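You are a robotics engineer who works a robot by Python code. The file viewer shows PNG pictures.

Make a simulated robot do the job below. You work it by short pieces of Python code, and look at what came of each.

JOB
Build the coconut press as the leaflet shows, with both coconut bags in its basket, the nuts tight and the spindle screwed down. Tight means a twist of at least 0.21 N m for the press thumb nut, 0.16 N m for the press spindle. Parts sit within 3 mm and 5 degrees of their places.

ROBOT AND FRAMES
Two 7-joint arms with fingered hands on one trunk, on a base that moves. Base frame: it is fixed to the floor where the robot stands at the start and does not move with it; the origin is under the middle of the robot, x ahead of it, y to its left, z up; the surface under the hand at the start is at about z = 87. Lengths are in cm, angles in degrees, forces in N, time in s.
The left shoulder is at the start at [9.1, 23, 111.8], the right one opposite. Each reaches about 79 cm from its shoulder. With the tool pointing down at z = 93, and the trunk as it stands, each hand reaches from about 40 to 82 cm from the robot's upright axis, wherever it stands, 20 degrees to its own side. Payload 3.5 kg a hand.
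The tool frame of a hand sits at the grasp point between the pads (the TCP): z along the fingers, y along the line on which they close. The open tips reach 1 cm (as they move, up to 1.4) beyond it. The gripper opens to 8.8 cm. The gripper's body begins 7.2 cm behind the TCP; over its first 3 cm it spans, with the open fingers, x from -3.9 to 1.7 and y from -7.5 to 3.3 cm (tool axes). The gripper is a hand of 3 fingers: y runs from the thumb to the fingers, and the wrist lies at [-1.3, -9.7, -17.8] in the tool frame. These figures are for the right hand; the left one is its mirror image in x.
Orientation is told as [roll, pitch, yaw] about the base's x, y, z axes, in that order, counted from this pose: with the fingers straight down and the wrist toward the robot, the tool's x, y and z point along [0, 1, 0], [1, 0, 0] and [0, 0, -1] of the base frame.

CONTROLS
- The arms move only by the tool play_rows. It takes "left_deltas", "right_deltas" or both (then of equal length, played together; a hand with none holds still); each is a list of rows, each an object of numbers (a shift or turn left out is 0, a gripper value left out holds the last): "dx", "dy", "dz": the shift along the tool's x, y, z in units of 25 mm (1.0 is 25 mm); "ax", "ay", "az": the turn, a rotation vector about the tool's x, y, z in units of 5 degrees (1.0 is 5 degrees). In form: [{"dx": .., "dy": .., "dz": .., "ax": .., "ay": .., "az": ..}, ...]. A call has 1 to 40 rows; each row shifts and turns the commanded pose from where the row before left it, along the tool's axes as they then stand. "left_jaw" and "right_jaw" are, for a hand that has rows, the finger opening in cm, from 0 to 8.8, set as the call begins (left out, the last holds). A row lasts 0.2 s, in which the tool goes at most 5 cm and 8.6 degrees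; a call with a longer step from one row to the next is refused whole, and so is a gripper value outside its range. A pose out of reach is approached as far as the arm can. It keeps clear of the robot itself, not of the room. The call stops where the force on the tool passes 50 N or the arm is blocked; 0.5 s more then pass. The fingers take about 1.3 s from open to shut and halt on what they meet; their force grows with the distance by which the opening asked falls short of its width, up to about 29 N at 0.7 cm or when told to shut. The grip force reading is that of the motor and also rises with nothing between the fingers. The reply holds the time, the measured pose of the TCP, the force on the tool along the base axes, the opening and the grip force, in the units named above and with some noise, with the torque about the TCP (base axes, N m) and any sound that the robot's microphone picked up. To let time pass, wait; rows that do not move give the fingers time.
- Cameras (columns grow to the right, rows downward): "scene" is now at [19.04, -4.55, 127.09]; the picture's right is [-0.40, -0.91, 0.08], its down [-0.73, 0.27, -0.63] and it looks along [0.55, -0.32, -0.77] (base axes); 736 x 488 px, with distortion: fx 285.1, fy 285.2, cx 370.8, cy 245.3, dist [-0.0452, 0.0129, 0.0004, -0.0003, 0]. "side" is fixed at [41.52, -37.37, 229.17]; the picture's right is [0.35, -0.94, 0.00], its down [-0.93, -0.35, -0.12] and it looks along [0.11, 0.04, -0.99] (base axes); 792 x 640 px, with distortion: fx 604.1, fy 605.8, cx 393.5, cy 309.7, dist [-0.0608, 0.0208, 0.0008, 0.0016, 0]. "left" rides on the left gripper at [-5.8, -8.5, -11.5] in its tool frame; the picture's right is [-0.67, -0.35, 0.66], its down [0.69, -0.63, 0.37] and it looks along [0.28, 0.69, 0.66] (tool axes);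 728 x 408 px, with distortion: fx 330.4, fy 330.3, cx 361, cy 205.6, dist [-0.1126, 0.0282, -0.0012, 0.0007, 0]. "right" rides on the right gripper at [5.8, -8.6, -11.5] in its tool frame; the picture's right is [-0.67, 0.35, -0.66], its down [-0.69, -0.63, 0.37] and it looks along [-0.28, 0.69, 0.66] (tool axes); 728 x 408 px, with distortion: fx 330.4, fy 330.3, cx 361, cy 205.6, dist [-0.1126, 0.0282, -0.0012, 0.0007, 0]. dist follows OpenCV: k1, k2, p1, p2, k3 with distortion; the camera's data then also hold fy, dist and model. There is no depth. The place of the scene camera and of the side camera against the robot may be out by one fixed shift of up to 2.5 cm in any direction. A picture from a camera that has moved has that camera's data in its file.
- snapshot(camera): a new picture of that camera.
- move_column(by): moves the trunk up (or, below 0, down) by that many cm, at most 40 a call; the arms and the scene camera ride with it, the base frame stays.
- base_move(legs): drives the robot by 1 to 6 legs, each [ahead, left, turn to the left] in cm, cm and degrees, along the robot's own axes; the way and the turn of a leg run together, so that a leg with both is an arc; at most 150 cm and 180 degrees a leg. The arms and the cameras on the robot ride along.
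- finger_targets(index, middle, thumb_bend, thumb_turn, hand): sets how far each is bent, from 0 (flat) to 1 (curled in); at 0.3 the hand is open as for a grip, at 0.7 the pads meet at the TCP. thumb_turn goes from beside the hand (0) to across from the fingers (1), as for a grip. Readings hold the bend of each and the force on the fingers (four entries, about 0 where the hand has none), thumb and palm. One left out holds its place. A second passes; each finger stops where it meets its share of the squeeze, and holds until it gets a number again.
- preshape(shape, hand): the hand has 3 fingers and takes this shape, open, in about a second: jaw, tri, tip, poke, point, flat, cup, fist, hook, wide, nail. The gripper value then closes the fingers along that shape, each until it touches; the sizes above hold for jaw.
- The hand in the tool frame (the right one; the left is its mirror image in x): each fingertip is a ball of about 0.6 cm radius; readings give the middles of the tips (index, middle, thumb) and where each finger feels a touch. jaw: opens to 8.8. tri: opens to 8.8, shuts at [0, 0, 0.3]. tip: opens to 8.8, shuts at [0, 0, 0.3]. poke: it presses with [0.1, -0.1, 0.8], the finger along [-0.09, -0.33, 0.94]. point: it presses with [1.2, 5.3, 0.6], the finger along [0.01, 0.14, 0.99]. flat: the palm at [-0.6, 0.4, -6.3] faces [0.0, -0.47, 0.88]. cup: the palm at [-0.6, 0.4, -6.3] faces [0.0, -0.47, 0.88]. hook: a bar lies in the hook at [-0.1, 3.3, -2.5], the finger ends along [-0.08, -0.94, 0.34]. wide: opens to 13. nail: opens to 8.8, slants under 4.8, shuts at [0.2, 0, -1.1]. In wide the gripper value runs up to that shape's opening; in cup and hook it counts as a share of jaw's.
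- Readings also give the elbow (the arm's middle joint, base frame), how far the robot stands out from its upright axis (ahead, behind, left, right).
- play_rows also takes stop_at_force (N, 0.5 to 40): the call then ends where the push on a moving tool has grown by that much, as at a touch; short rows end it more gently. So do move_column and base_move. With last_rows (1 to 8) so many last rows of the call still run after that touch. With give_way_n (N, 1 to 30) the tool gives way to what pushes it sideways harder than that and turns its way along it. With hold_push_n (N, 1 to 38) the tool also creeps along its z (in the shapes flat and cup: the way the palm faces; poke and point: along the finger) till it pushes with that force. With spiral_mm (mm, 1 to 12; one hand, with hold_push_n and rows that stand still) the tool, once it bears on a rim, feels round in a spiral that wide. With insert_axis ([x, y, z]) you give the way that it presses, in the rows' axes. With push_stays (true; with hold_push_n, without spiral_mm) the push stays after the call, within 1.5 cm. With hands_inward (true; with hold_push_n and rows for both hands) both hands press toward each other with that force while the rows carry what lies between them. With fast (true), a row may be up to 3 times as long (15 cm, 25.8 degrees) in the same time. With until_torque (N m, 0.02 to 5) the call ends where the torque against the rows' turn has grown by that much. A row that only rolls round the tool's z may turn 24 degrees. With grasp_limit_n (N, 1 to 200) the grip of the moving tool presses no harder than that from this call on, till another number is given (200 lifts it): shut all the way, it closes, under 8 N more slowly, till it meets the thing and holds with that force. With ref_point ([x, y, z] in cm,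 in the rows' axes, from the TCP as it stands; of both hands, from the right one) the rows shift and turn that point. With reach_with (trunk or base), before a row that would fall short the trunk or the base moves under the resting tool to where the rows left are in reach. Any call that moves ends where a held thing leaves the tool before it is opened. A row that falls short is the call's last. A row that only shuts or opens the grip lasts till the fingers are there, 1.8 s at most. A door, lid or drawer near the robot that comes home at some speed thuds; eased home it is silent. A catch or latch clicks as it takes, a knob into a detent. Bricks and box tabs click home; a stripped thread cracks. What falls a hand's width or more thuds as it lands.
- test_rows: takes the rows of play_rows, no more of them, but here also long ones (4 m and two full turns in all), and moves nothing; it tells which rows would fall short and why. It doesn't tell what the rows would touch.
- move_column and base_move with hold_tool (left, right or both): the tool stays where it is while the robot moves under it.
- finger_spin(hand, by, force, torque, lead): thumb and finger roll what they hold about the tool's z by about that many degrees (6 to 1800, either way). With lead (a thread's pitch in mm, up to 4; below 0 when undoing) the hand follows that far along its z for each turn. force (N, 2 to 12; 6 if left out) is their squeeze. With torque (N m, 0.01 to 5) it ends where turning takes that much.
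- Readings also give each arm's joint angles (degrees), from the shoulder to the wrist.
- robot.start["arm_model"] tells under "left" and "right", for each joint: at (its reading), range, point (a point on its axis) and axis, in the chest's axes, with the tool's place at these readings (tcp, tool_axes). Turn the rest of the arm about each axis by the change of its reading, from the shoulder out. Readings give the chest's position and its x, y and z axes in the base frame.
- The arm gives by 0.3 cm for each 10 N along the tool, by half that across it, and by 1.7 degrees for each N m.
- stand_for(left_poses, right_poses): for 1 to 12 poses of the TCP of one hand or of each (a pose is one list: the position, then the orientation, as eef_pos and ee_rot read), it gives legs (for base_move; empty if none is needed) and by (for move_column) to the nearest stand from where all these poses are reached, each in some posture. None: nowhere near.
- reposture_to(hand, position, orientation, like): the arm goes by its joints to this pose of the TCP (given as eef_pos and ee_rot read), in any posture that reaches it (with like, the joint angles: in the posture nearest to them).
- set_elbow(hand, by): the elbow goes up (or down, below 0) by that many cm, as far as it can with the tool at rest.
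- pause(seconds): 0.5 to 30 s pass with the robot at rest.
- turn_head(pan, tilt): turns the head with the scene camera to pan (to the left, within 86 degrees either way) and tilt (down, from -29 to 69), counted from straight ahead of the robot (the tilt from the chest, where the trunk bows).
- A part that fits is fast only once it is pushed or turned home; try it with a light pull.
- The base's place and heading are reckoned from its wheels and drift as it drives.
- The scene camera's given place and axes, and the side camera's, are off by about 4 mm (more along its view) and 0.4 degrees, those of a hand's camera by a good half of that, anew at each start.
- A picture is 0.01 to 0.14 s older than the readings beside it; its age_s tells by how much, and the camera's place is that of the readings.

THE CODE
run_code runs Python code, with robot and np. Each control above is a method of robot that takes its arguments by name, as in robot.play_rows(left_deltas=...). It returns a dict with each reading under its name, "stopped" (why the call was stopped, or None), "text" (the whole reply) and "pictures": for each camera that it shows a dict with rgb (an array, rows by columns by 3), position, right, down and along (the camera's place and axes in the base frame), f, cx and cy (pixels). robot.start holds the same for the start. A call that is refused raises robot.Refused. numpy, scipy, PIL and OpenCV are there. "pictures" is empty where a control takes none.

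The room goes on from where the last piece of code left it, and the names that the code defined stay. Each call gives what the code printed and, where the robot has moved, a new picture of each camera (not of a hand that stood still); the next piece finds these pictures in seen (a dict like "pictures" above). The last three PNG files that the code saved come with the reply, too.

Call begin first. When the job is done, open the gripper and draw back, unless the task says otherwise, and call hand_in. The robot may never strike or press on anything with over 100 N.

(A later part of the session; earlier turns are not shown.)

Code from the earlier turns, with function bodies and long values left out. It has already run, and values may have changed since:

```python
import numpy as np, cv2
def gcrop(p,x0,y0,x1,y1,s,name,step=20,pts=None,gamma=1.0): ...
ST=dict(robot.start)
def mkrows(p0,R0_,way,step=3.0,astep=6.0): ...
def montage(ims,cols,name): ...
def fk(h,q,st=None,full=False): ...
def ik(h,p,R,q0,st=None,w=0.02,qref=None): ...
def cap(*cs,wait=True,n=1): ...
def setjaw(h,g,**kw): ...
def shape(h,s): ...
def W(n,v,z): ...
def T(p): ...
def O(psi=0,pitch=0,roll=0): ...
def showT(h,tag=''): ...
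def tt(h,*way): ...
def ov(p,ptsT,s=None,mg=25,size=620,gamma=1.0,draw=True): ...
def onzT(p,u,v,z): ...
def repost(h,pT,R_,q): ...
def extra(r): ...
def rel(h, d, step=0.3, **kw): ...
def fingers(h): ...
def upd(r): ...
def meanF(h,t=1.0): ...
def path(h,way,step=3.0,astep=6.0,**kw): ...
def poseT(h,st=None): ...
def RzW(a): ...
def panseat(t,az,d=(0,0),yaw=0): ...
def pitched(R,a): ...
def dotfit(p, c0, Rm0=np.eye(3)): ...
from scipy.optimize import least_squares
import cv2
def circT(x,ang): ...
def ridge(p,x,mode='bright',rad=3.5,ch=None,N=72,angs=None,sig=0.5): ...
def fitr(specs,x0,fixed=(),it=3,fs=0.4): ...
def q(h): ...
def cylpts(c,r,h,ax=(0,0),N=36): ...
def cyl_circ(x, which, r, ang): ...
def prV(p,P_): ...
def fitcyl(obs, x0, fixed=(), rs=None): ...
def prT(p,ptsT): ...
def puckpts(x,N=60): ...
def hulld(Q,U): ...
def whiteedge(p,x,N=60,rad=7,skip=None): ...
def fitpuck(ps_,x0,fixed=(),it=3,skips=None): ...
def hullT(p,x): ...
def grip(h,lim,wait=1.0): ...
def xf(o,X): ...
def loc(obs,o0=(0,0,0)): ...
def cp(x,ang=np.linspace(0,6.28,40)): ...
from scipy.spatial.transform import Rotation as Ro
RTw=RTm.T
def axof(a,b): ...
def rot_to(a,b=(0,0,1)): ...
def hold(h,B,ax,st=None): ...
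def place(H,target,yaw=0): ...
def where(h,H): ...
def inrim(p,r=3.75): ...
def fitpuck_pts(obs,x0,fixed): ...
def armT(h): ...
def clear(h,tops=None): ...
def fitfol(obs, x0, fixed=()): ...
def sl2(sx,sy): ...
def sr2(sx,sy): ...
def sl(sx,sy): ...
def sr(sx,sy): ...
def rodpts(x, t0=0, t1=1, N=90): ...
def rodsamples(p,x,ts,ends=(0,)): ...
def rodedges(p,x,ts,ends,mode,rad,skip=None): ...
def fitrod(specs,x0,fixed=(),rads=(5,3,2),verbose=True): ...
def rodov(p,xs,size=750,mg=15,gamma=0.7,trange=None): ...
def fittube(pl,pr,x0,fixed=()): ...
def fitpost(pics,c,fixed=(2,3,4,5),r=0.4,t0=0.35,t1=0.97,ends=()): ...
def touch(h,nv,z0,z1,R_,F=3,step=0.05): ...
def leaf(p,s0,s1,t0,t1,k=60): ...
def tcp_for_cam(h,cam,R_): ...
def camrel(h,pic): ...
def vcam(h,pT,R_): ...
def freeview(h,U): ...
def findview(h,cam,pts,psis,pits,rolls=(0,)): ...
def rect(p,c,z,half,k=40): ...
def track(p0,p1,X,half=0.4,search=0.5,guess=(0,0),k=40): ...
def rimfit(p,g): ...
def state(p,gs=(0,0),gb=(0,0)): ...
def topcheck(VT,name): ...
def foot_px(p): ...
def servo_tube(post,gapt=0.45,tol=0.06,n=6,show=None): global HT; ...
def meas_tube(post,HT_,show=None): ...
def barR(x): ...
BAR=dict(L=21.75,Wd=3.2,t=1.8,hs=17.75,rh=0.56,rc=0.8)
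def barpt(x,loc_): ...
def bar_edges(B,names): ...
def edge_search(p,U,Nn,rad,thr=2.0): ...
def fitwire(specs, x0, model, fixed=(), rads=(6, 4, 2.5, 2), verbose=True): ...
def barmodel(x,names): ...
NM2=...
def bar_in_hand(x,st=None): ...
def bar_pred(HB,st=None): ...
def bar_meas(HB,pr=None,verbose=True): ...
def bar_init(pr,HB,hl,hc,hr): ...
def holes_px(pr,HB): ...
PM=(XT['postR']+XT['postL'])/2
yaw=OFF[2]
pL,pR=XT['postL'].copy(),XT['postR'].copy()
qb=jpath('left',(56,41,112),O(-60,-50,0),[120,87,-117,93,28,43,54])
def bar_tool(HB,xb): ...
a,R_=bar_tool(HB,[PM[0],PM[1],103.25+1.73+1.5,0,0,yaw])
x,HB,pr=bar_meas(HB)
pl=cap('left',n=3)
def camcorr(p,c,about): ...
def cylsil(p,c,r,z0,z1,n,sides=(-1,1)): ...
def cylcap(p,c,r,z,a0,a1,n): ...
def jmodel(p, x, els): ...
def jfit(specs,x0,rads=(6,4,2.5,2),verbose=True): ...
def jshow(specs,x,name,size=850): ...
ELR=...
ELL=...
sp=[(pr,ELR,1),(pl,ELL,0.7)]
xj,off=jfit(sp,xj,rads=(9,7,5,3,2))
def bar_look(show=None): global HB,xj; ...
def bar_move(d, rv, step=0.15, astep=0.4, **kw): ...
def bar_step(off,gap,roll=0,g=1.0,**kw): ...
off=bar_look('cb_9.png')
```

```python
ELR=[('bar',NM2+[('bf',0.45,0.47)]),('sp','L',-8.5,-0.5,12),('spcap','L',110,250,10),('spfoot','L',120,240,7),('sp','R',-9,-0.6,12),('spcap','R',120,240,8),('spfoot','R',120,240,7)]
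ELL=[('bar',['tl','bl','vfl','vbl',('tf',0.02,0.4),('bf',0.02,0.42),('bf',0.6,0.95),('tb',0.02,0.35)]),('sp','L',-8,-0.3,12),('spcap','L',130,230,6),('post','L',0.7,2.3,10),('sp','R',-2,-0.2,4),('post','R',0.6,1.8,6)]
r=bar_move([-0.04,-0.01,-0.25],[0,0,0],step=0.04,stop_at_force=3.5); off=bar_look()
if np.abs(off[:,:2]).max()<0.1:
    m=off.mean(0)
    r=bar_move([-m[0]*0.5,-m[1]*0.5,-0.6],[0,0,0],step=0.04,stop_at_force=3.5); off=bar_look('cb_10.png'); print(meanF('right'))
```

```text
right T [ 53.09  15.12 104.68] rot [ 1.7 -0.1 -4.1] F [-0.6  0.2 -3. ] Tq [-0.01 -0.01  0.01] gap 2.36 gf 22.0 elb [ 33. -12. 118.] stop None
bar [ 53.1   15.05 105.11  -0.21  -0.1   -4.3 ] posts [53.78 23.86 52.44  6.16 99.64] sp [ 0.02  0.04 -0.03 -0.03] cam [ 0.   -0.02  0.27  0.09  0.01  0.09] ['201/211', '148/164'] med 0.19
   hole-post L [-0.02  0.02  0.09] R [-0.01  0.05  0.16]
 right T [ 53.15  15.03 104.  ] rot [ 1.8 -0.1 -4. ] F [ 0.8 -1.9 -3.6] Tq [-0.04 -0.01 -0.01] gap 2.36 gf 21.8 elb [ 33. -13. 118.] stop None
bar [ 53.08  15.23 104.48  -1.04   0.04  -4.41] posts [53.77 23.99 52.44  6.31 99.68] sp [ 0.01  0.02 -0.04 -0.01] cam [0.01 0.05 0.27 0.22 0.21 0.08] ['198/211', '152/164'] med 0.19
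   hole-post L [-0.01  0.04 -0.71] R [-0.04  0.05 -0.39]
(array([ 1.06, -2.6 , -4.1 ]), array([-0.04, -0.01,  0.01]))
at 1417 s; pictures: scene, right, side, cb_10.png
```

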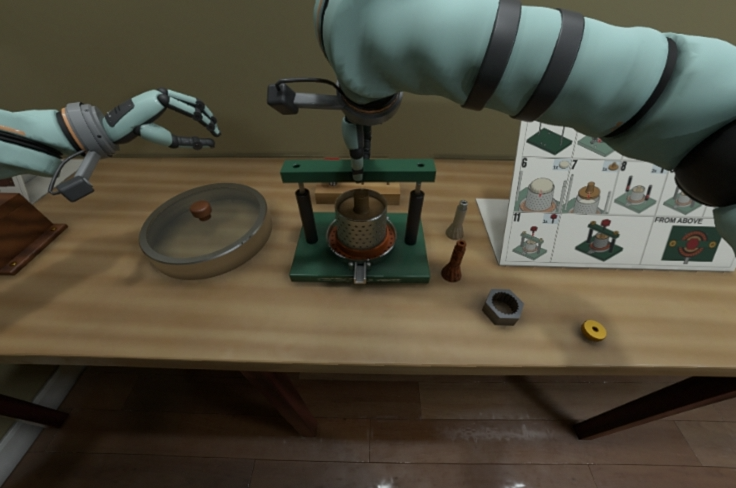

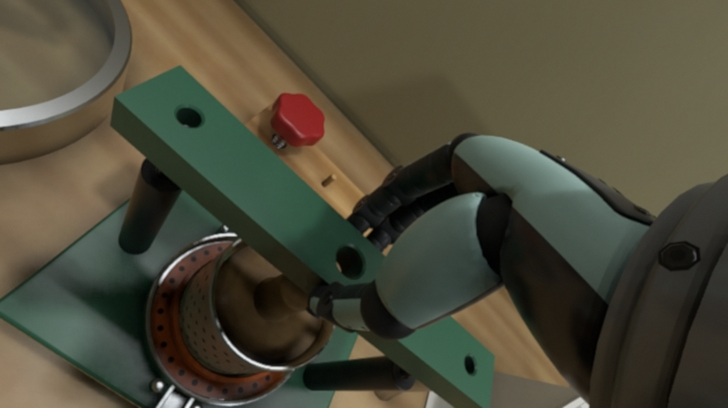

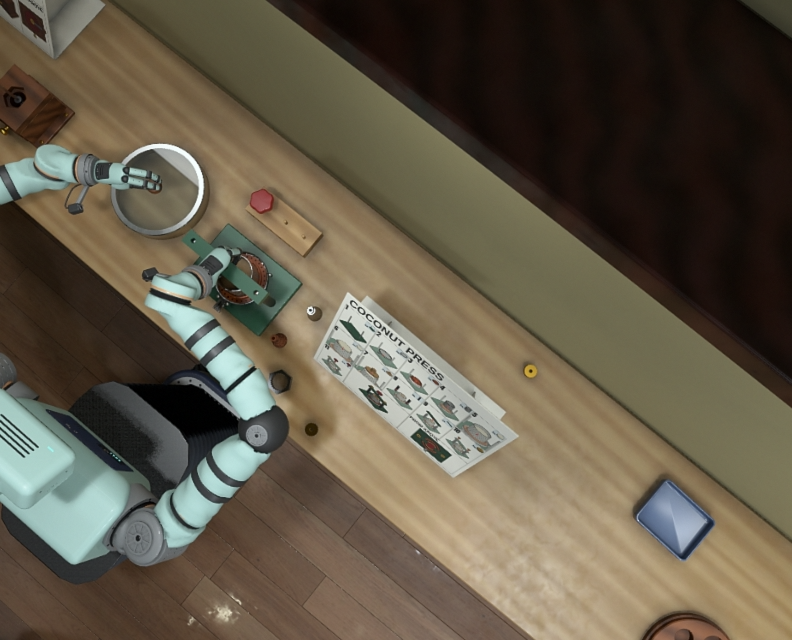

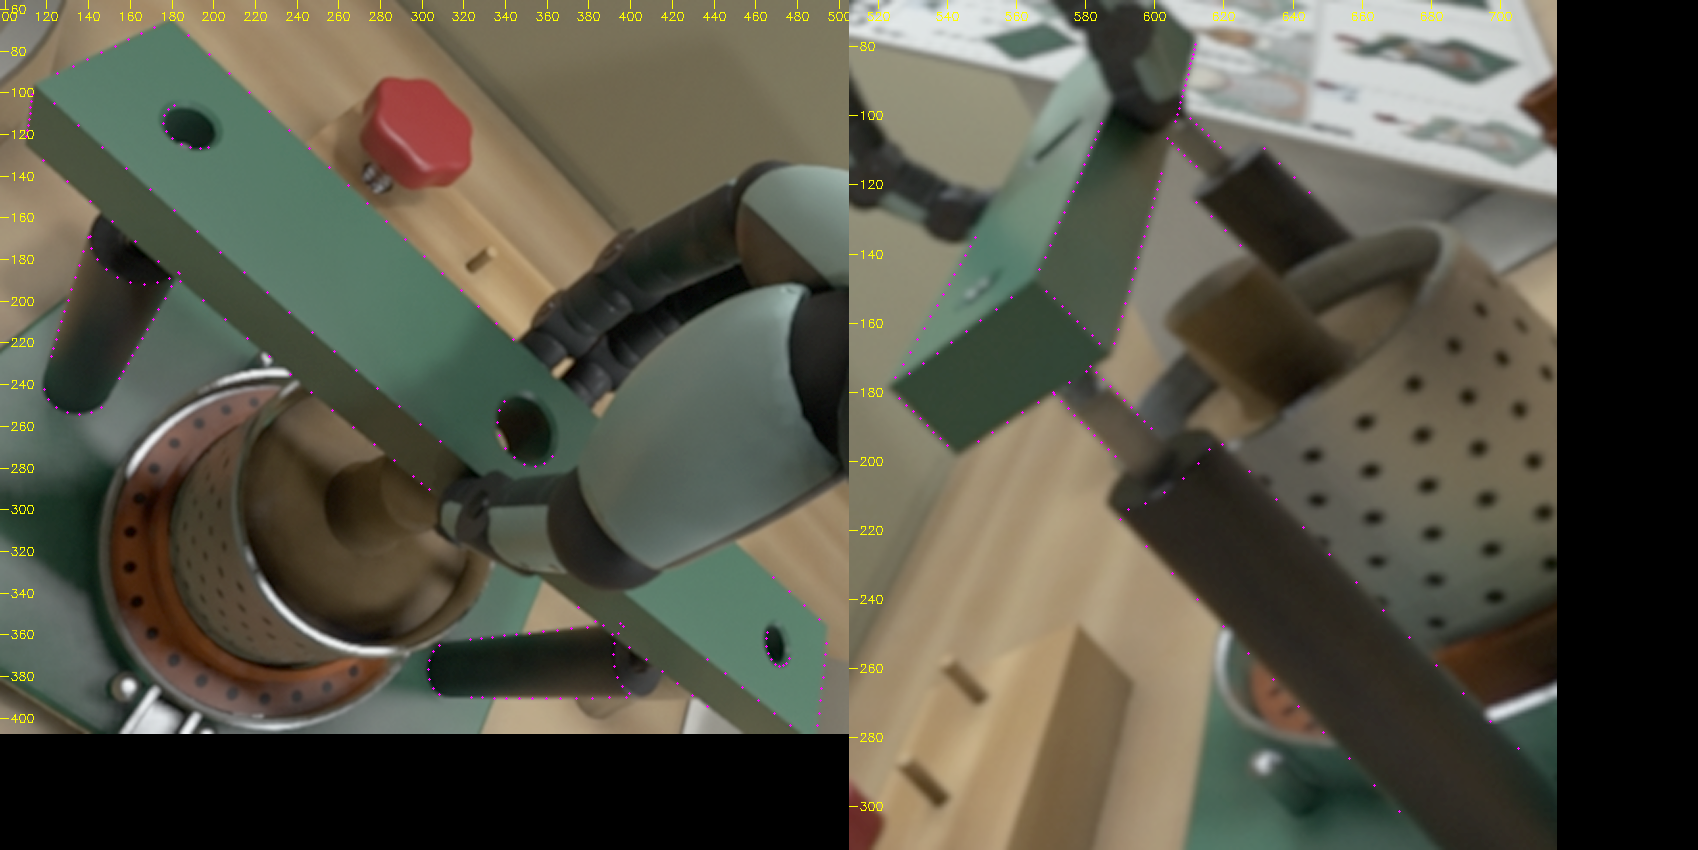

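```python
ELR=[('bar',NM2+[('bf',0.45,0.47)]),('sp','L',-8.5,-2.5,12),('spfoot','L',120,240,7),('sp','R',-9,-2.5,12),('spfoot','R',120,240,7)]
ELL=[('bar',['tl','bl','vfl','vbl',('tf',0.02,0.4),('bf',0.02,0.42),('tb',0.02,0.35)]),('sp','L',-8,-0.5,12),('sp','R',-2,-0.6,4)]
r=bar_move([0.02,-0.08,-0.8],[0.6,0,0],step=0.06,stop_at_force=4); x,HB,pr=bar_meas(HB); print(meanF('right'))
if not r['stopped'] and abs(x[3])<1.8:
    r=bar_move([0,0,-1.0],[-x[3]*0.7,0,0],step=0.06,stop_at_force=4); x,HB,pr=bar_meas(HB); print(meanF('right'))
```

```text
right T [ 53.14  14.98 103.18] rot [ 2.3  0.  -3.9] F [ 0.4 -0.4 -3.2] Tq [ 0.   -0.01  0.05] gap 2.36 gf 22.1 elb [ 33. -13. 117.] stop None
wire [ 53.03  15.07 103.54  -0.1    0.45  -4.4 ] [117] med 0.11
  in hand [ 0.1  -0.12 -0.35] [-2.4   0.44 -0.51]
(array([ 0.19, -0.25, -3.3 ]), array([-0.04, -0.01,  0.01]))
 right T [ 53.11  15.11 102.2 ] rot [ 2.3  0.  -3.9] F [-0.7  0.6 -3.9] Tq [-0.02 -0.03 -0.02] gap 2.36 gf 21.6 elb [ 33. -13. 117.] stop None
wire [ 53.08  14.95 102.6   -0.18   0.31  -4.29] [117] med 0.11
  in hand [-0.13 -0.01 -0.4 ] [-2.48  0.3  -0.39]
(array([-0.16, -0.47, -2.8 ]), array([ 0.01, -0.02,  0.01]))
at 1427 s; pictures: scene, right, side
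```

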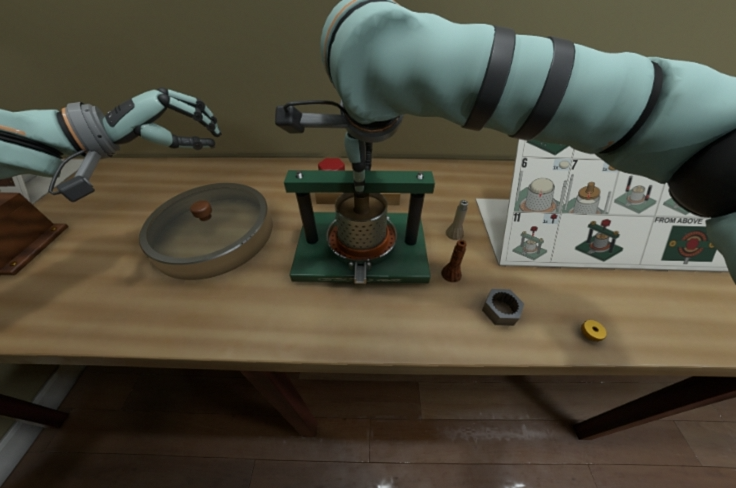

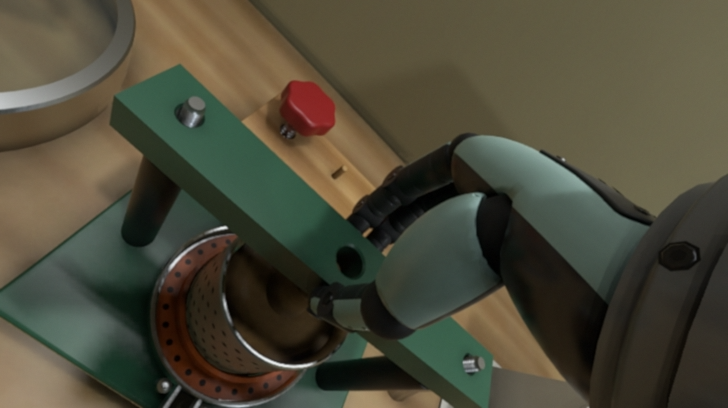

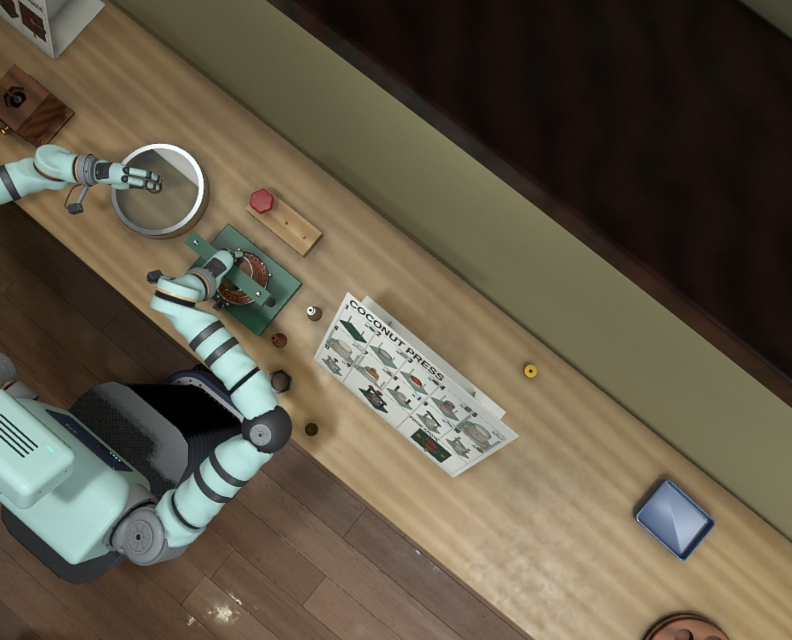

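```python
r=bar_move([0,0,-1.6],[0,0,0],step=0.05,stop_at_force=4.5); x,HB,pr=bar_meas(HB); print(meanF('right')); pl=cap('left',n=3)
montage([gcrop(pl,500,60,728,300,4,None,gamma=0.7)],1,'cb_11.png')
```

```text
>> stopped in row 27 (right hand): the force on the tool changed by as much as was asked; the commanded pose now lies on the row's line, as far along as the tool got
 right T [ 53.2   14.99 101.18] rot [ 2.3  0.  -3.9] F [ 0.2 -0.9 -2. ] Tq [-0.01  0.01  0.03] gap 2.37 gf 21.6 elb [ 33. -13. 116.] stop stopped in row 27 (right hand): the force on the tool changed by as much as was asked; the commanded pose now lies on the row's line, as far along as the tool got
wire [ 53.05  15.07 101.63  -0.15   0.4   -4.54] [118] med 0.24
  in hand [ 0.09 -0.11 -0.45] [-2.44  0.39 -0.64]
(array([ 0.25, -0.76, -1.3 ]), array([ 0.  , -0.01,  0.01]))
at 1435 s; pictures: scene, right, side, cb_11.png
```

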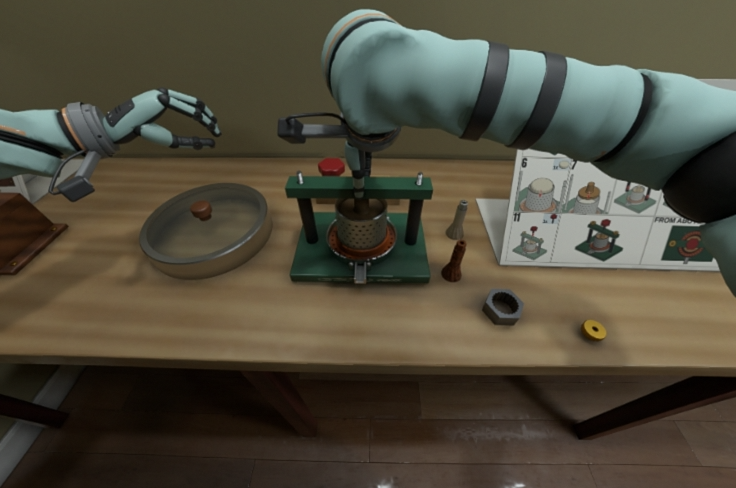

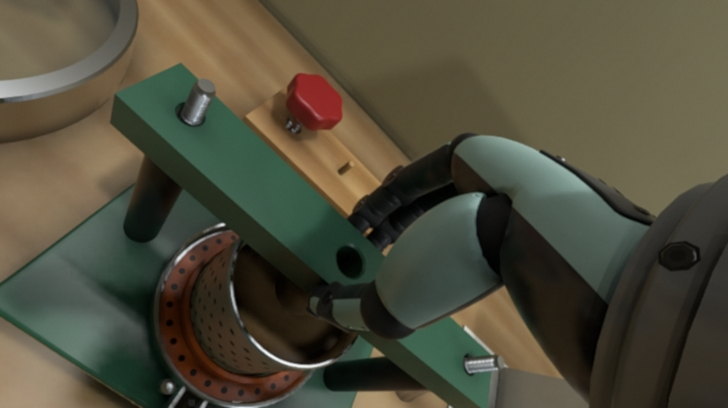

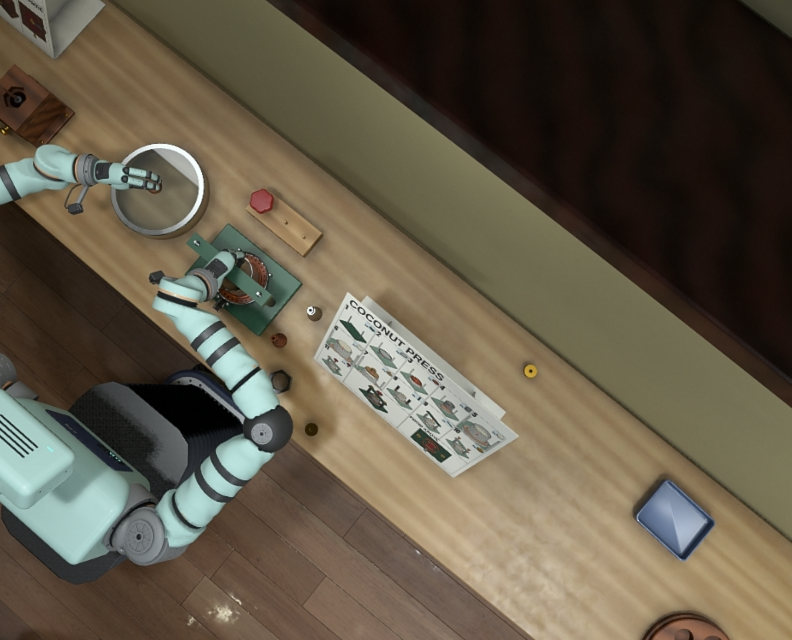

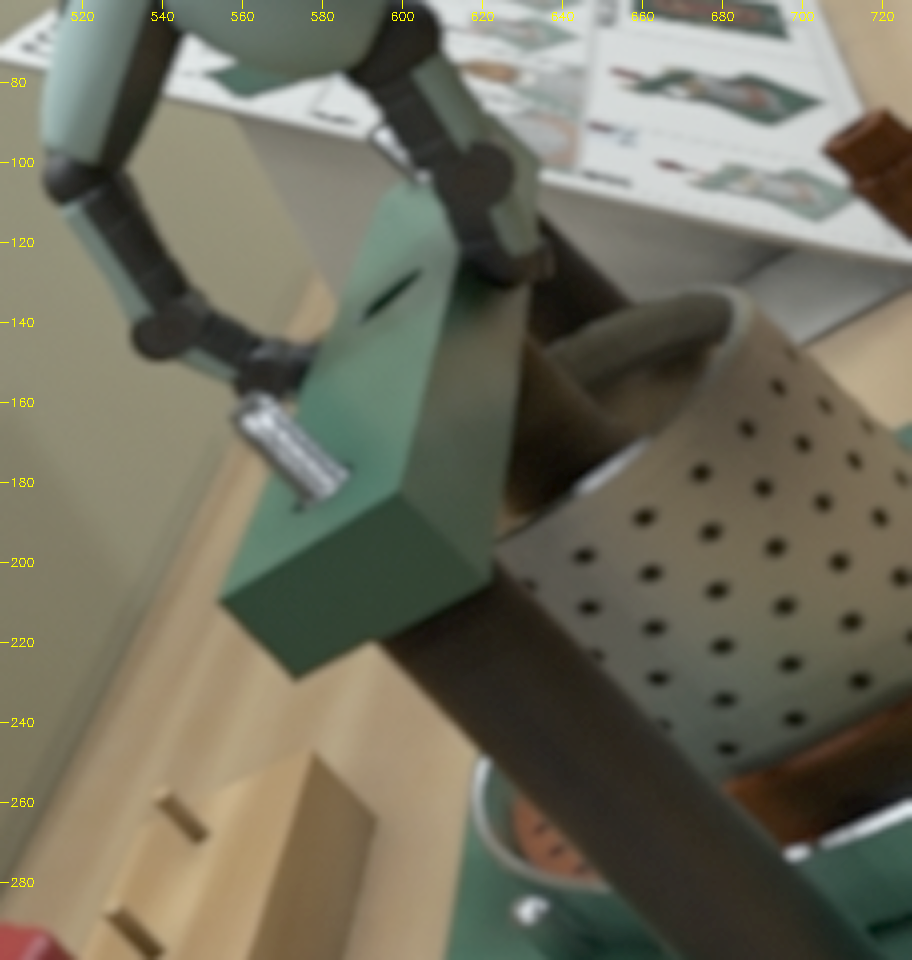

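```python
r=bar_move([0,0,-0.35],[0,0,0],step=0.03,stop_at_force=7); x,HB,pr=bar_meas(HB); print(meanF('right')); fingers('right')
ELR=[('bar',[('tf',0.02,0.43),('tf',0.8,0.98),('tb',0.02,0.07),('tb',0.16,0.44),('bf',0.02,0.45),('bf',0.68,0.9),'tl','vfl',('hc',80,260)]),('sp','L',-8.5,-2.8,12),('spfoot','L',120,240,7),('sp','R',-9,-2.8,12),('spfoot','R',120,240,7)]
off=bar_look('cb_12.png')
```

```text
>> stopped in row 12 (right hand): the force on the tool changed by as much as was asked; the commanded pose now lies on the row's line, as far along as the tool got
 right T [ 53.12  14.99 101.06] rot [ 2.3 -0.1 -3.9] F [ 1.2 -0.2  0.3] Tq [-0.01  0.01  0.01] gap 2.39 gf 21.8 elb [ 33. -13. 116.] stop stopped in row 12 (right hand): the force on the tool changed by as much as was asked; the commanded pose now lies on the row's line, as far along as the tool got
wire [ 53.01  14.99 101.68   0.13   0.38  -4.25] [116] med 0.19
  in hand [ 0.02 -0.11 -0.62] [-2.17  0.48 -0.37]
(array([ 0.66,  0.22, -0.9 ]), array([-0.02, -0.02, -0.01]))
   gap 2.32 gf 22.2 ff [14.5, 7.5, 0.0, 0.0, 20.6, 0.0] tips [[0.46, 1.86, 0.33], [-0.85, 1.98, 0.36], [-0.03, -1.97, 0.32]] touch [[0.46, 1.52, 0.29], [-0.85, 1.59, 0.4], [-0.04, -1.61, 0.29]]
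bar [ 52.94  15.04 101.79  -0.87   0.36  -4.9 ] posts [53.7  23.79 52.33  6.09 99.79] sp [ 0.    0.03 -0.   -0.03] cam [-0.06 -0.05  0.49 -0.49  0.42 -0.09] ['144/155', '87/111'] med 0.18
   hole-post L [-0.02  0.04 -3.49] R [-0.16  0.09 -3.22]
at 1440 s; pictures: scene, side, cb_12.png
```

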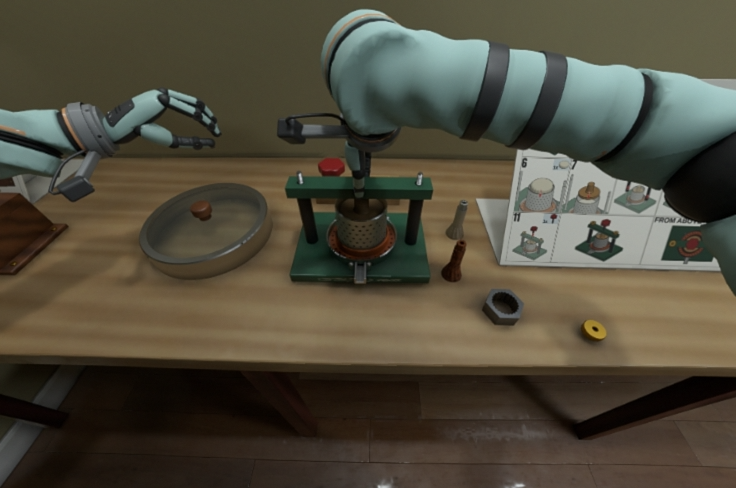

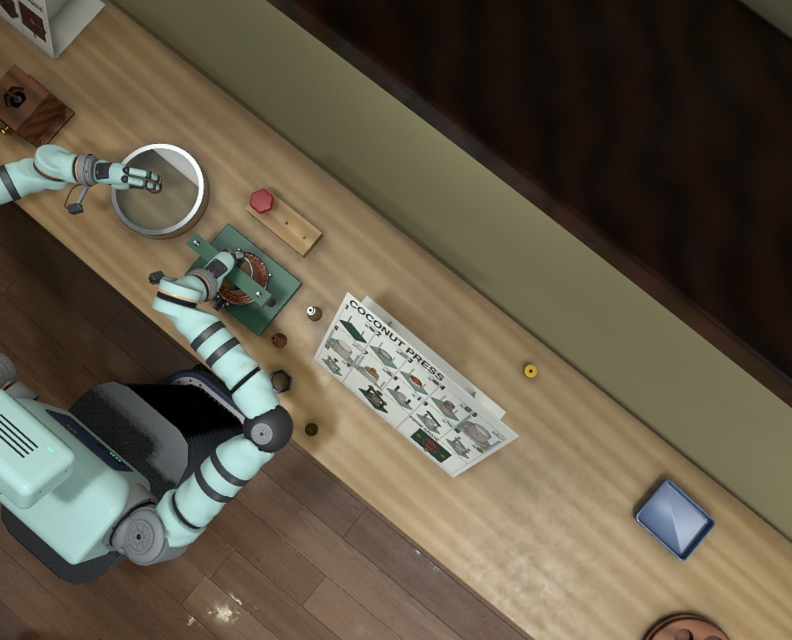

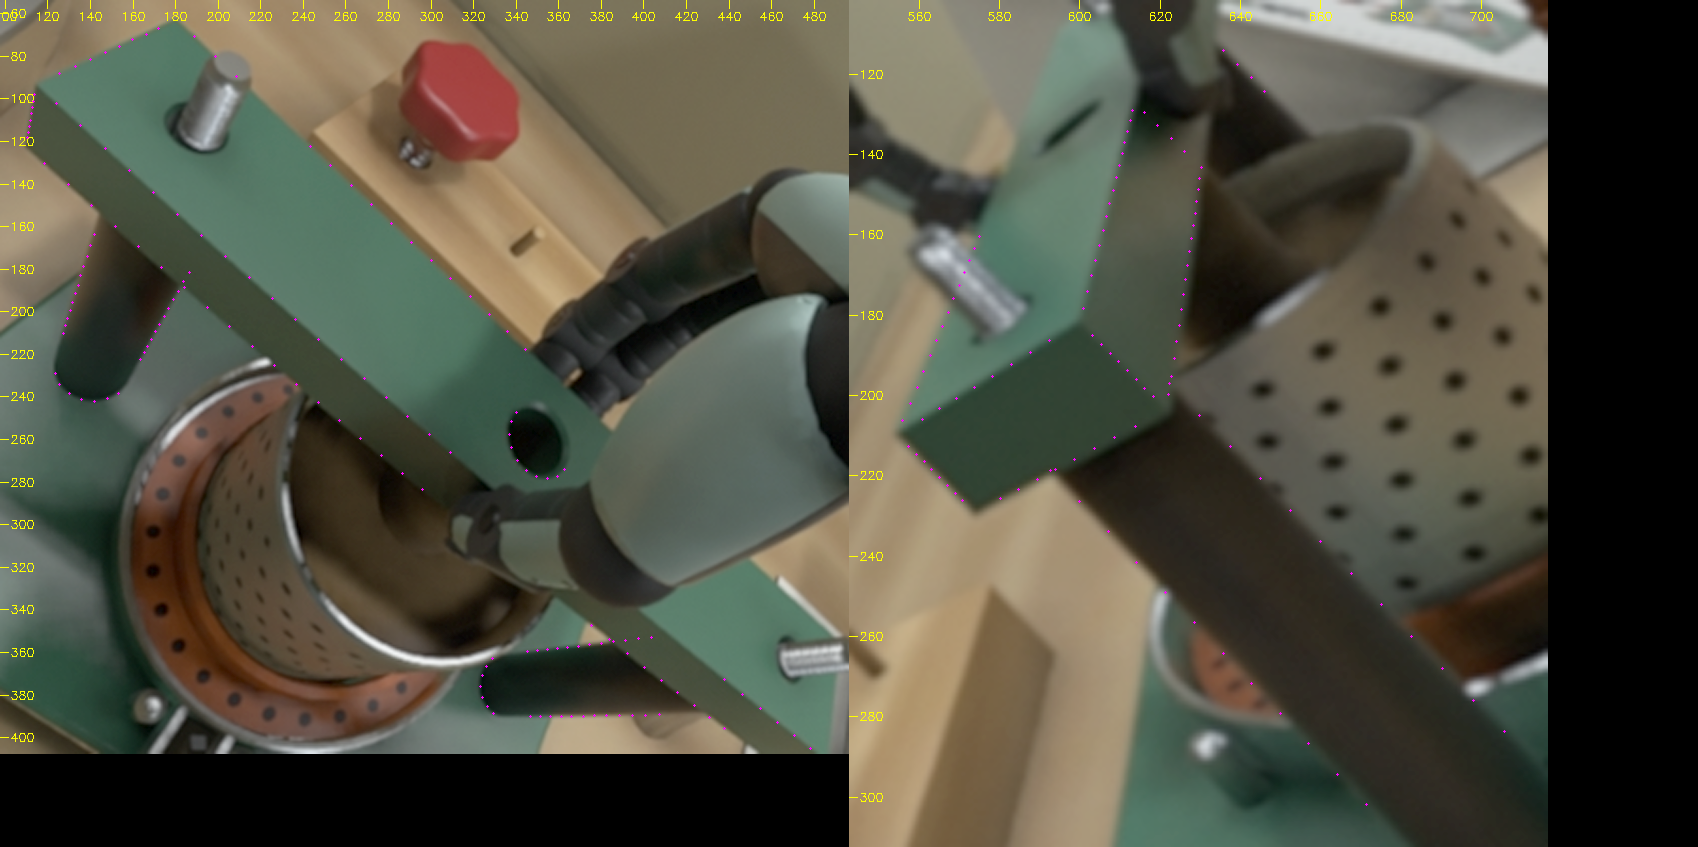

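```python
setjaw('right',5.4); upd(robot.pause(seconds=1.0)); fingers('right')
if max(ST['right_finger forces'])<0.8:
    rel('right',(0,0,7),step=0.5,stop_at_force=6)
    path('right',[((45,2,113),O(5))],step=2,astep=4)
pts=np.array([[*pL[:2],99.7],[*pR[:2],99.7],[*PM[:2],99.7],[*pL[:2],103.3],[*pR[:2],103.3]])
for cam in [(36,34,99.7),(33,28,99.7),(40,38,99.7)]:
    o=findview('left',cam,pts,range(-90,41,10),range(-80,-19,10),(-40,-20,0,20))
    k=0
    for sc_,ps_,pi_,ro,a in o:
        d=np.hypot(a[0]-pL[0],max(0,a[1]-pL[1]-2))
        if sc_<15: break
        if a[2]<98 or d<5: continue
        qq,e=ik('left',W(*a),O(ps_,pi_,ro),q('left'))
        if e>0.1: continue
        J=fk('left',qq,full=True)[2]
        print(cam,sc_,ps_,pi_,ro,a,round(d,1),qq.round(0),'elb',T(J[3]).round(0),'wr',T(J[5]).round(0)); k+=1
        if k>3: break
print(q('left'))
```

```text
gap 5.57 gf 0.0 ff [0.0, 0.0, 0.0, 0.0, 0.1, 0.0] tips [[0.39, 3.3, 0.48], [-0.91, 3.34, 0.32], [0.0, -3.38, 0.32]] touch None
 right T [ 53.01  15.01 108.19] rot [ 2.3  0.  -3.9] F [-0.2 -0.5 -1. ] Tq [ 0.03 -0.01 -0.02] gap 5.57 gf 0.1 elb [ 32. -12. 120.] stop None
 right T [ 44.87   1.98 112.9 ] rot [ 0.3 -0.5  4.8] F [-0.1 -0.3  0.2] Tq [ 0.04 -0.04  0.01] gap 5.57 gf 0.1 elb [ 25. -26. 121.] stop None
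(36, 34, 99.7) 52 -20 -60 -20 [ 50.9  30.2 100.7] 5.2 [ 113.   82. -129.  129.  105.   67.  -38.] elb [ 25.  63. 119.] wr [ 36.  44. 100.]
(36, 34, 99.7) 41 0 -50 -40 [51.1 31.1 98.2] 5.9 [ 113.   80. -132.  129.  110.   70.  -28.] elb [ 26.  62. 119.] wr [35. 44. 99.]
(36, 34, 99.7) 39 -60 -70 20 [ 49.7  29.  104.7] 5.2 [ 107.   85. -119.  130.   93.   67.  -49.] elb [ 24.  64. 118.] wr [ 36.  43. 101.]
(36, 34, 99.7) 39 -40 -70 0 [ 50.2  29.6 103.8] 5.2 [ 107.   84. -120.  129.   95.   69.  -45.] elb [ 24.  64. 118.] wr [ 36.  43. 101.]
(33, 28, 99.7) 28 -40 -70 20 [ 47.6  28.  104.7] 6.6 [ 119.   70. -132.  142.  104.  110.  -88.] elb [ 29.  58. 121.] wr [ 30.  37. 101.]
(33, 28, 99.7) 22 -20 -60 0 [ 48.3  28.6 101.3] 6.1 [ 123.   68. -135.  142.  118.  103.  -77.] elb [ 29.  57. 122.] wr [ 30.  37. 102.]
(33, 28, 99.7) 20 -50 -70 20 [ 47.4  25.5 104.7] 6.4 [ 112.   74. -123.  139.  105.   91.  -78.] elb [ 28.  60. 119.] wr [ 31.  37. 101.]
(40, 38, 99.7) 84 -30 -60 -20 [ 54.   31.7 100.7] 5.8 [ 103.   84. -116.  115.   86.   51.  -10.] elb [ 24.  64. 117.] wr [ 41.  47. 100.]
(40, 38, 99.7) 66 -50 -70 0 [ 53.3  31.2 103.8] 5.3 [  99.   85. -110.  115.   77.   58.  -17.] elb [ 24.  64. 116.] wr [ 41.  47. 101.]
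(40, 38, 99.7) 48 -10 -50 -40 [54.3 32.5 98.2] 6.6 [ 105.   83. -122.  116.   94.   52.   -3.] elb [ 25.  63. 117.] wr [41. 48. 99.]
(40, 38, 99.7) 43 -30 -70 -20 [ 53.7  31.9 103.3] 6.0 [  98.   85. -111.  115.   80.   61.  -15.] elb [ 24.  64. 116.] wr [ 41.  48. 100.]
[ 113.   86. -113.   93.   29.   44.   50.]
at 1448 s; pictures: scene, right, side
```

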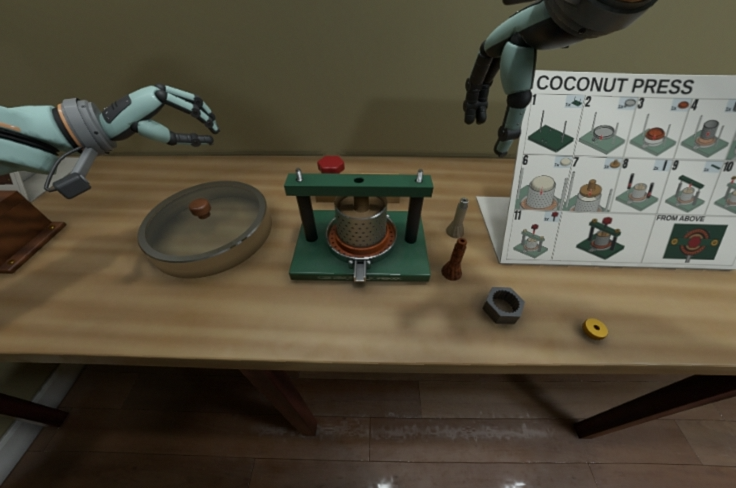

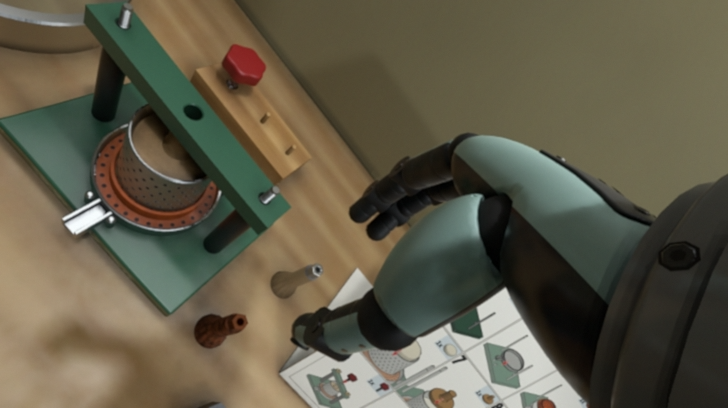

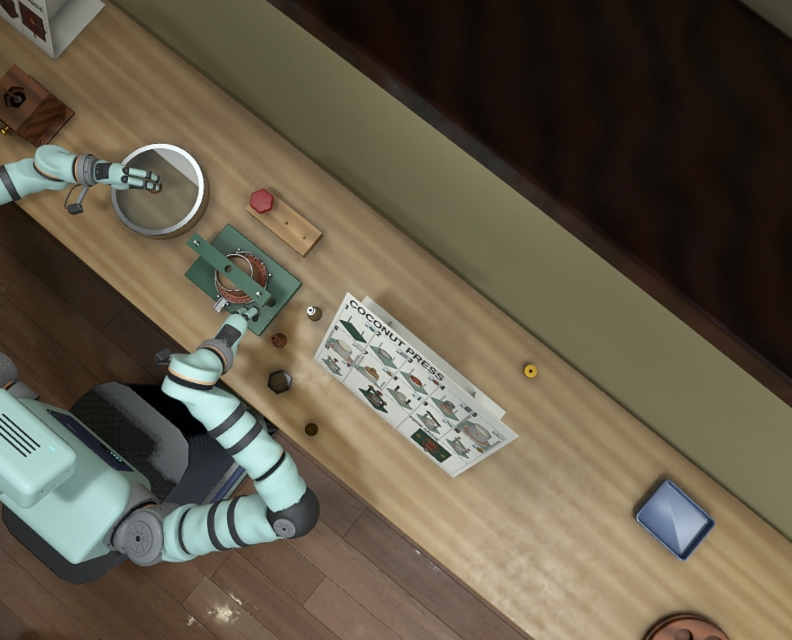

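```python
Rv=O(-30,-60,-20); a=tcp_for_cam('left',(39,39.5,99.75),Rv); print(a)
print(tt('left',(a+[0,1,5],Rv),(a,Rv)))
path('left',[(a+[0,1,5],Rv),(a,Rv)],step=1.0,astep=3,stop_at_force=8)
pl=cap('left',n=5); print(T(pl['position']))
def sideview(p,c,dirv,half=(12,4),k=60,gamma=0.6,zs=()):
    # picture rectified on the vertical plane through c along dirv
    s=np.arange(-half[0],half[0],1/k); t=np.arange(half[1],-half[1],-1/k); S_,T_=np.meshgrid(s,t)
    X=np.array(c)+S_[...,None]*np.array([dirv[0],dirv[1],0])+T_[...,None]*np.array([0,0,1.])
    U=prT(p,X.reshape(-1,3)).reshape(*S_.shape,2).astype(np.float32)
    im=cv2.remap(p['rgb'],U[...,0],U[...,1],cv2.INTER_CUBIC); im=(255*(im/255.)**gamma).astype(np.uint8)
    for z in np.arange(np.ceil(c[2]-half[1]),c[2]+half[1],0.5):
        y=int((c[2]+half[1]-z)*k); cv2.line(im,(0,y),(8,y),(255,255,0),1)
        if z==int(z): cv2.putText(im,'%g'%z,(10,y+4),0,.4,(255,255,0),1)
        im[y:y+1,::k//2]=(255,0,255)
    return im
pL[:2]=(53.77,23.92); pR[:2]=(52.43,6.23); PM=(pL+pR)/2; dv=(pR-pL)[:2]/np.linalg.norm((pR-pL)[:2])
montage([sideview(pl,(*PM[:2],100),dv,half=(13,5),k=60)],1,'cb_13.png')
```

```text
[ 53.03  33.15 100.72]
every row is in reach
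 left T [ 53.12  33.14 100.85] rot [-20.  -60.  -29.9] F [ 0.7 -0.4  0. ] Tq [-0.03 -0.02 -0.02] gap 0.55 gf 0.2 elb [ 21.  66. 115.] stop None
[38.75 39.54 99.72]
at 1453 s; pictures: scene, left, side, cb_13.png
```

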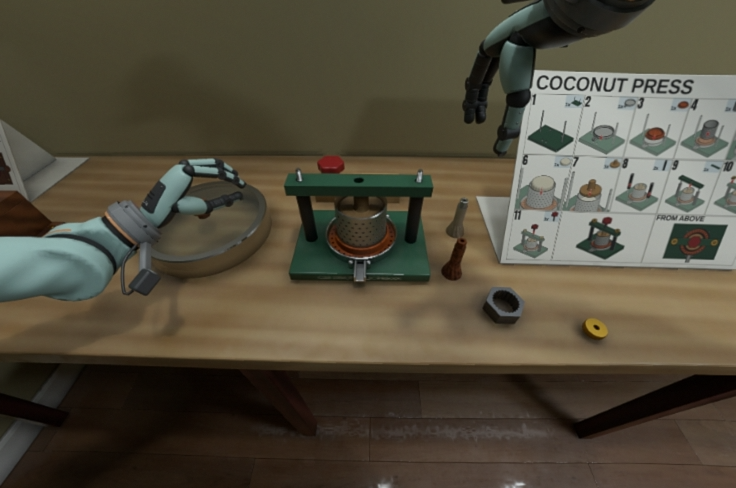

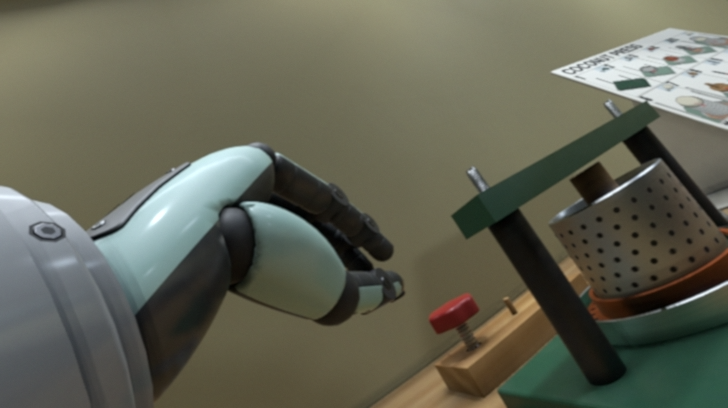

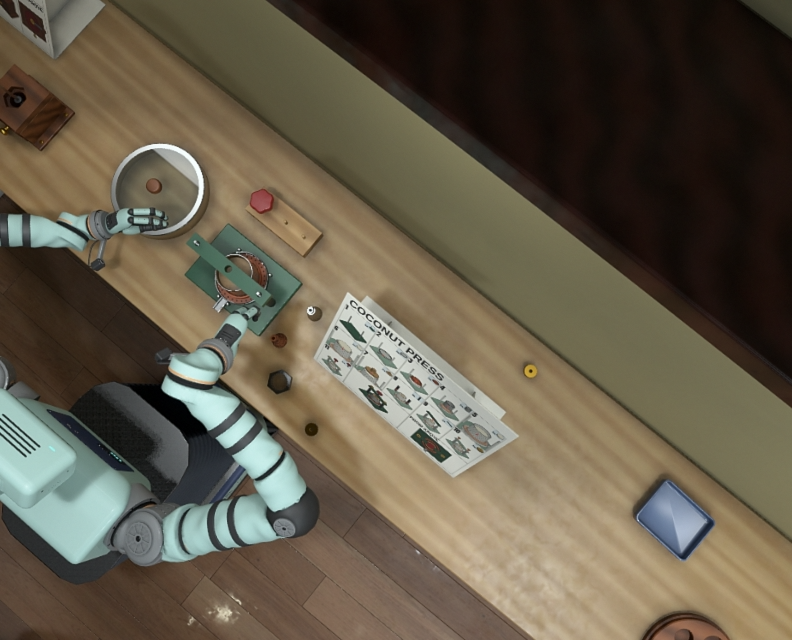

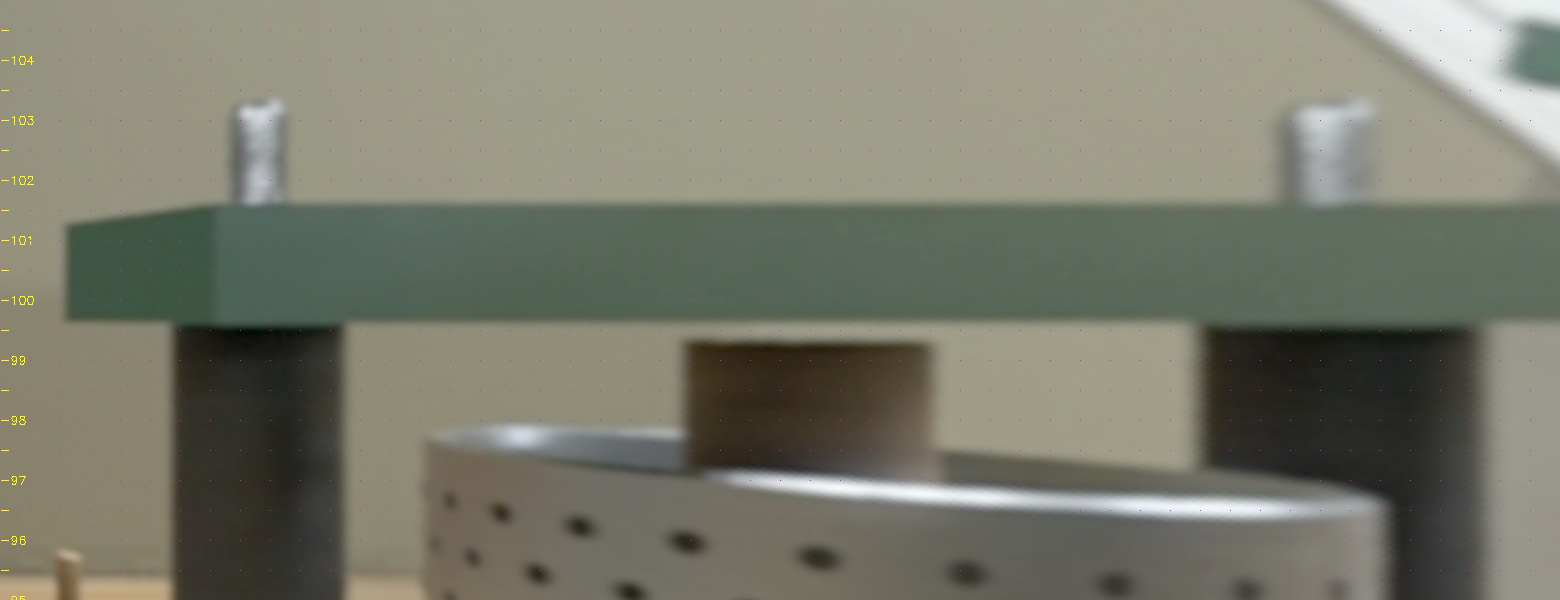

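```python
path('left',[((55,37,108),O(-50,-50,0))],step=1.0,astep=3,stop_at_force=8)
sc=cap('scene',n=3); N1=onzT(sc,595,326.5,88.5); print(N1)
for ps in (-20,0,20): print(ps,tt('right',((38,-15,110),O(ps)),((N1[0],N1[1],96),O(ps)),((N1[0],N1[1],88.3),O(ps))), ik('right',W(N1[0],N1[1],88.3),O(ps),q('right'))[0].round(0))
shape('right','tip'); setjaw('right',5.0); fingers('right')
```

```text
left T [ 54.96  36.97 107.69] rot [  0.1 -49.9 -50. ] F [ 0.9 -0.  -0.3] Tq [ 0.01 -0.01  0.01] gap 0.55 gf 0.1 elb [ 18.  67. 119.] stop None
[ 33.88 -18.05  88.5 ]
-20 every row is in reach [  12.   77.   -0.  142.   80. -105.  102.]
0 every row is in reach [ 38. 114. -43. 142.  64. -48.  84.]
20 every row is in reach [ 82. 115. -90. 138.  78. -34.  41.]
   gap 4.66 gf 0.1 ff [0.0, 0.0, 0.1, 0.0, 0.0, 0.1] tips [[0.05, 2.89, 0.31], [-0.8, -0.3, -3.95], [0.06, -2.9, 0.27]] touch None
at 1459 s; pictures: scene, right, left, side
```

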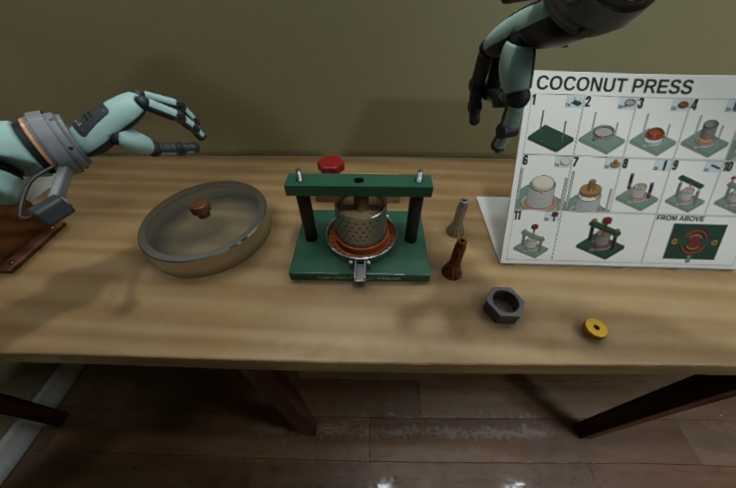

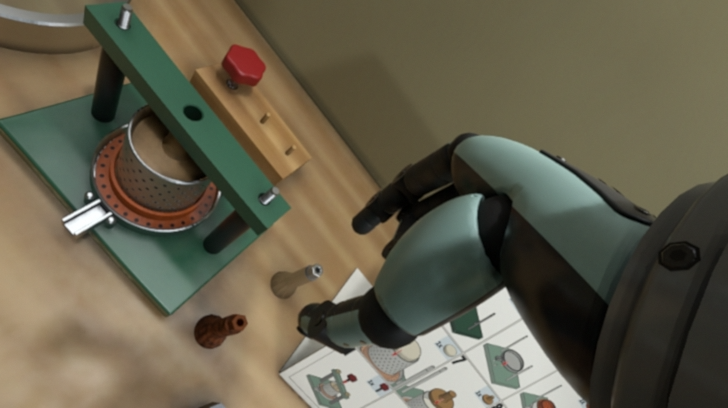

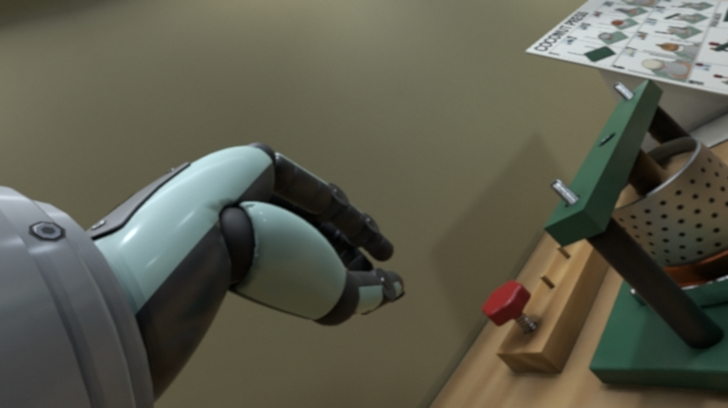

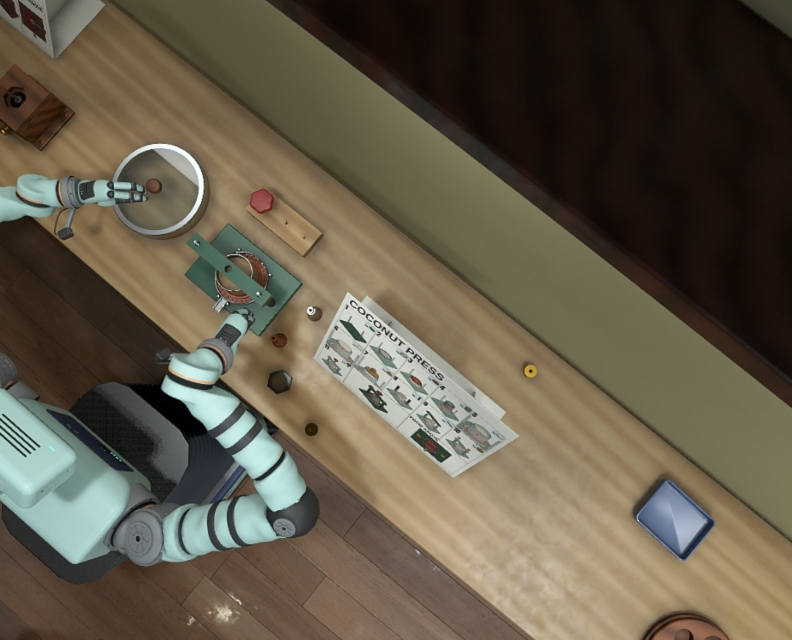

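```python
print(ik('right',W(N1[0],N1[1],88.3),O(45),q('right'))[0].round(0))
print(tt('right',((38,-15,108),O(45)),((N1[0],N1[1],96),O(45)),((N1[0],N1[1],88.3),O(45))))
path('right',[((38,-14,108),O(45)),((N1[0]+1.5,N1[1]-3.5,95),O(45))],step=2,astep=5)
pA=cap('right',n=4); print(q('right'))
path('right',[((N1[0],N1[1],91.5),O(45))],step=1.5,astep=5)
pB=cap('right',n=4)
c=[N1[0],N1[1],88.5,1.65]
montage([ov(p_,circT(c,np.linspace(0,6.28,30)),size=750,mg=30,draw=False) for p_ in (pA,pB)],2,'n_1.png')
```

```text
[ 85. 113. -93. 128. 122. -34. -22.]
every row is in reach
 right T [ 35.56 -21.59  94.95] rot [ 0.   0.4 45.1] F [-0.7 -0.4  0.2] Tq [-0.01 -0.03  0.03] gap 4.99 gf 0.0 elb [  3. -35. 121.] stop None
[ 49. 119. -47. 120. 147. -46. -31.]
 right T [ 33.93 -17.98  91.56] rot [-0.1 -0.3 44.9] F [-0.   0.1 -0.4] Tq [ 0.01 -0.01 -0.02] gap 4.99 gf 0.0 elb [  3. -35. 121.] stop None
at 1466 s; pictures: scene, right, side, n_1.png
```

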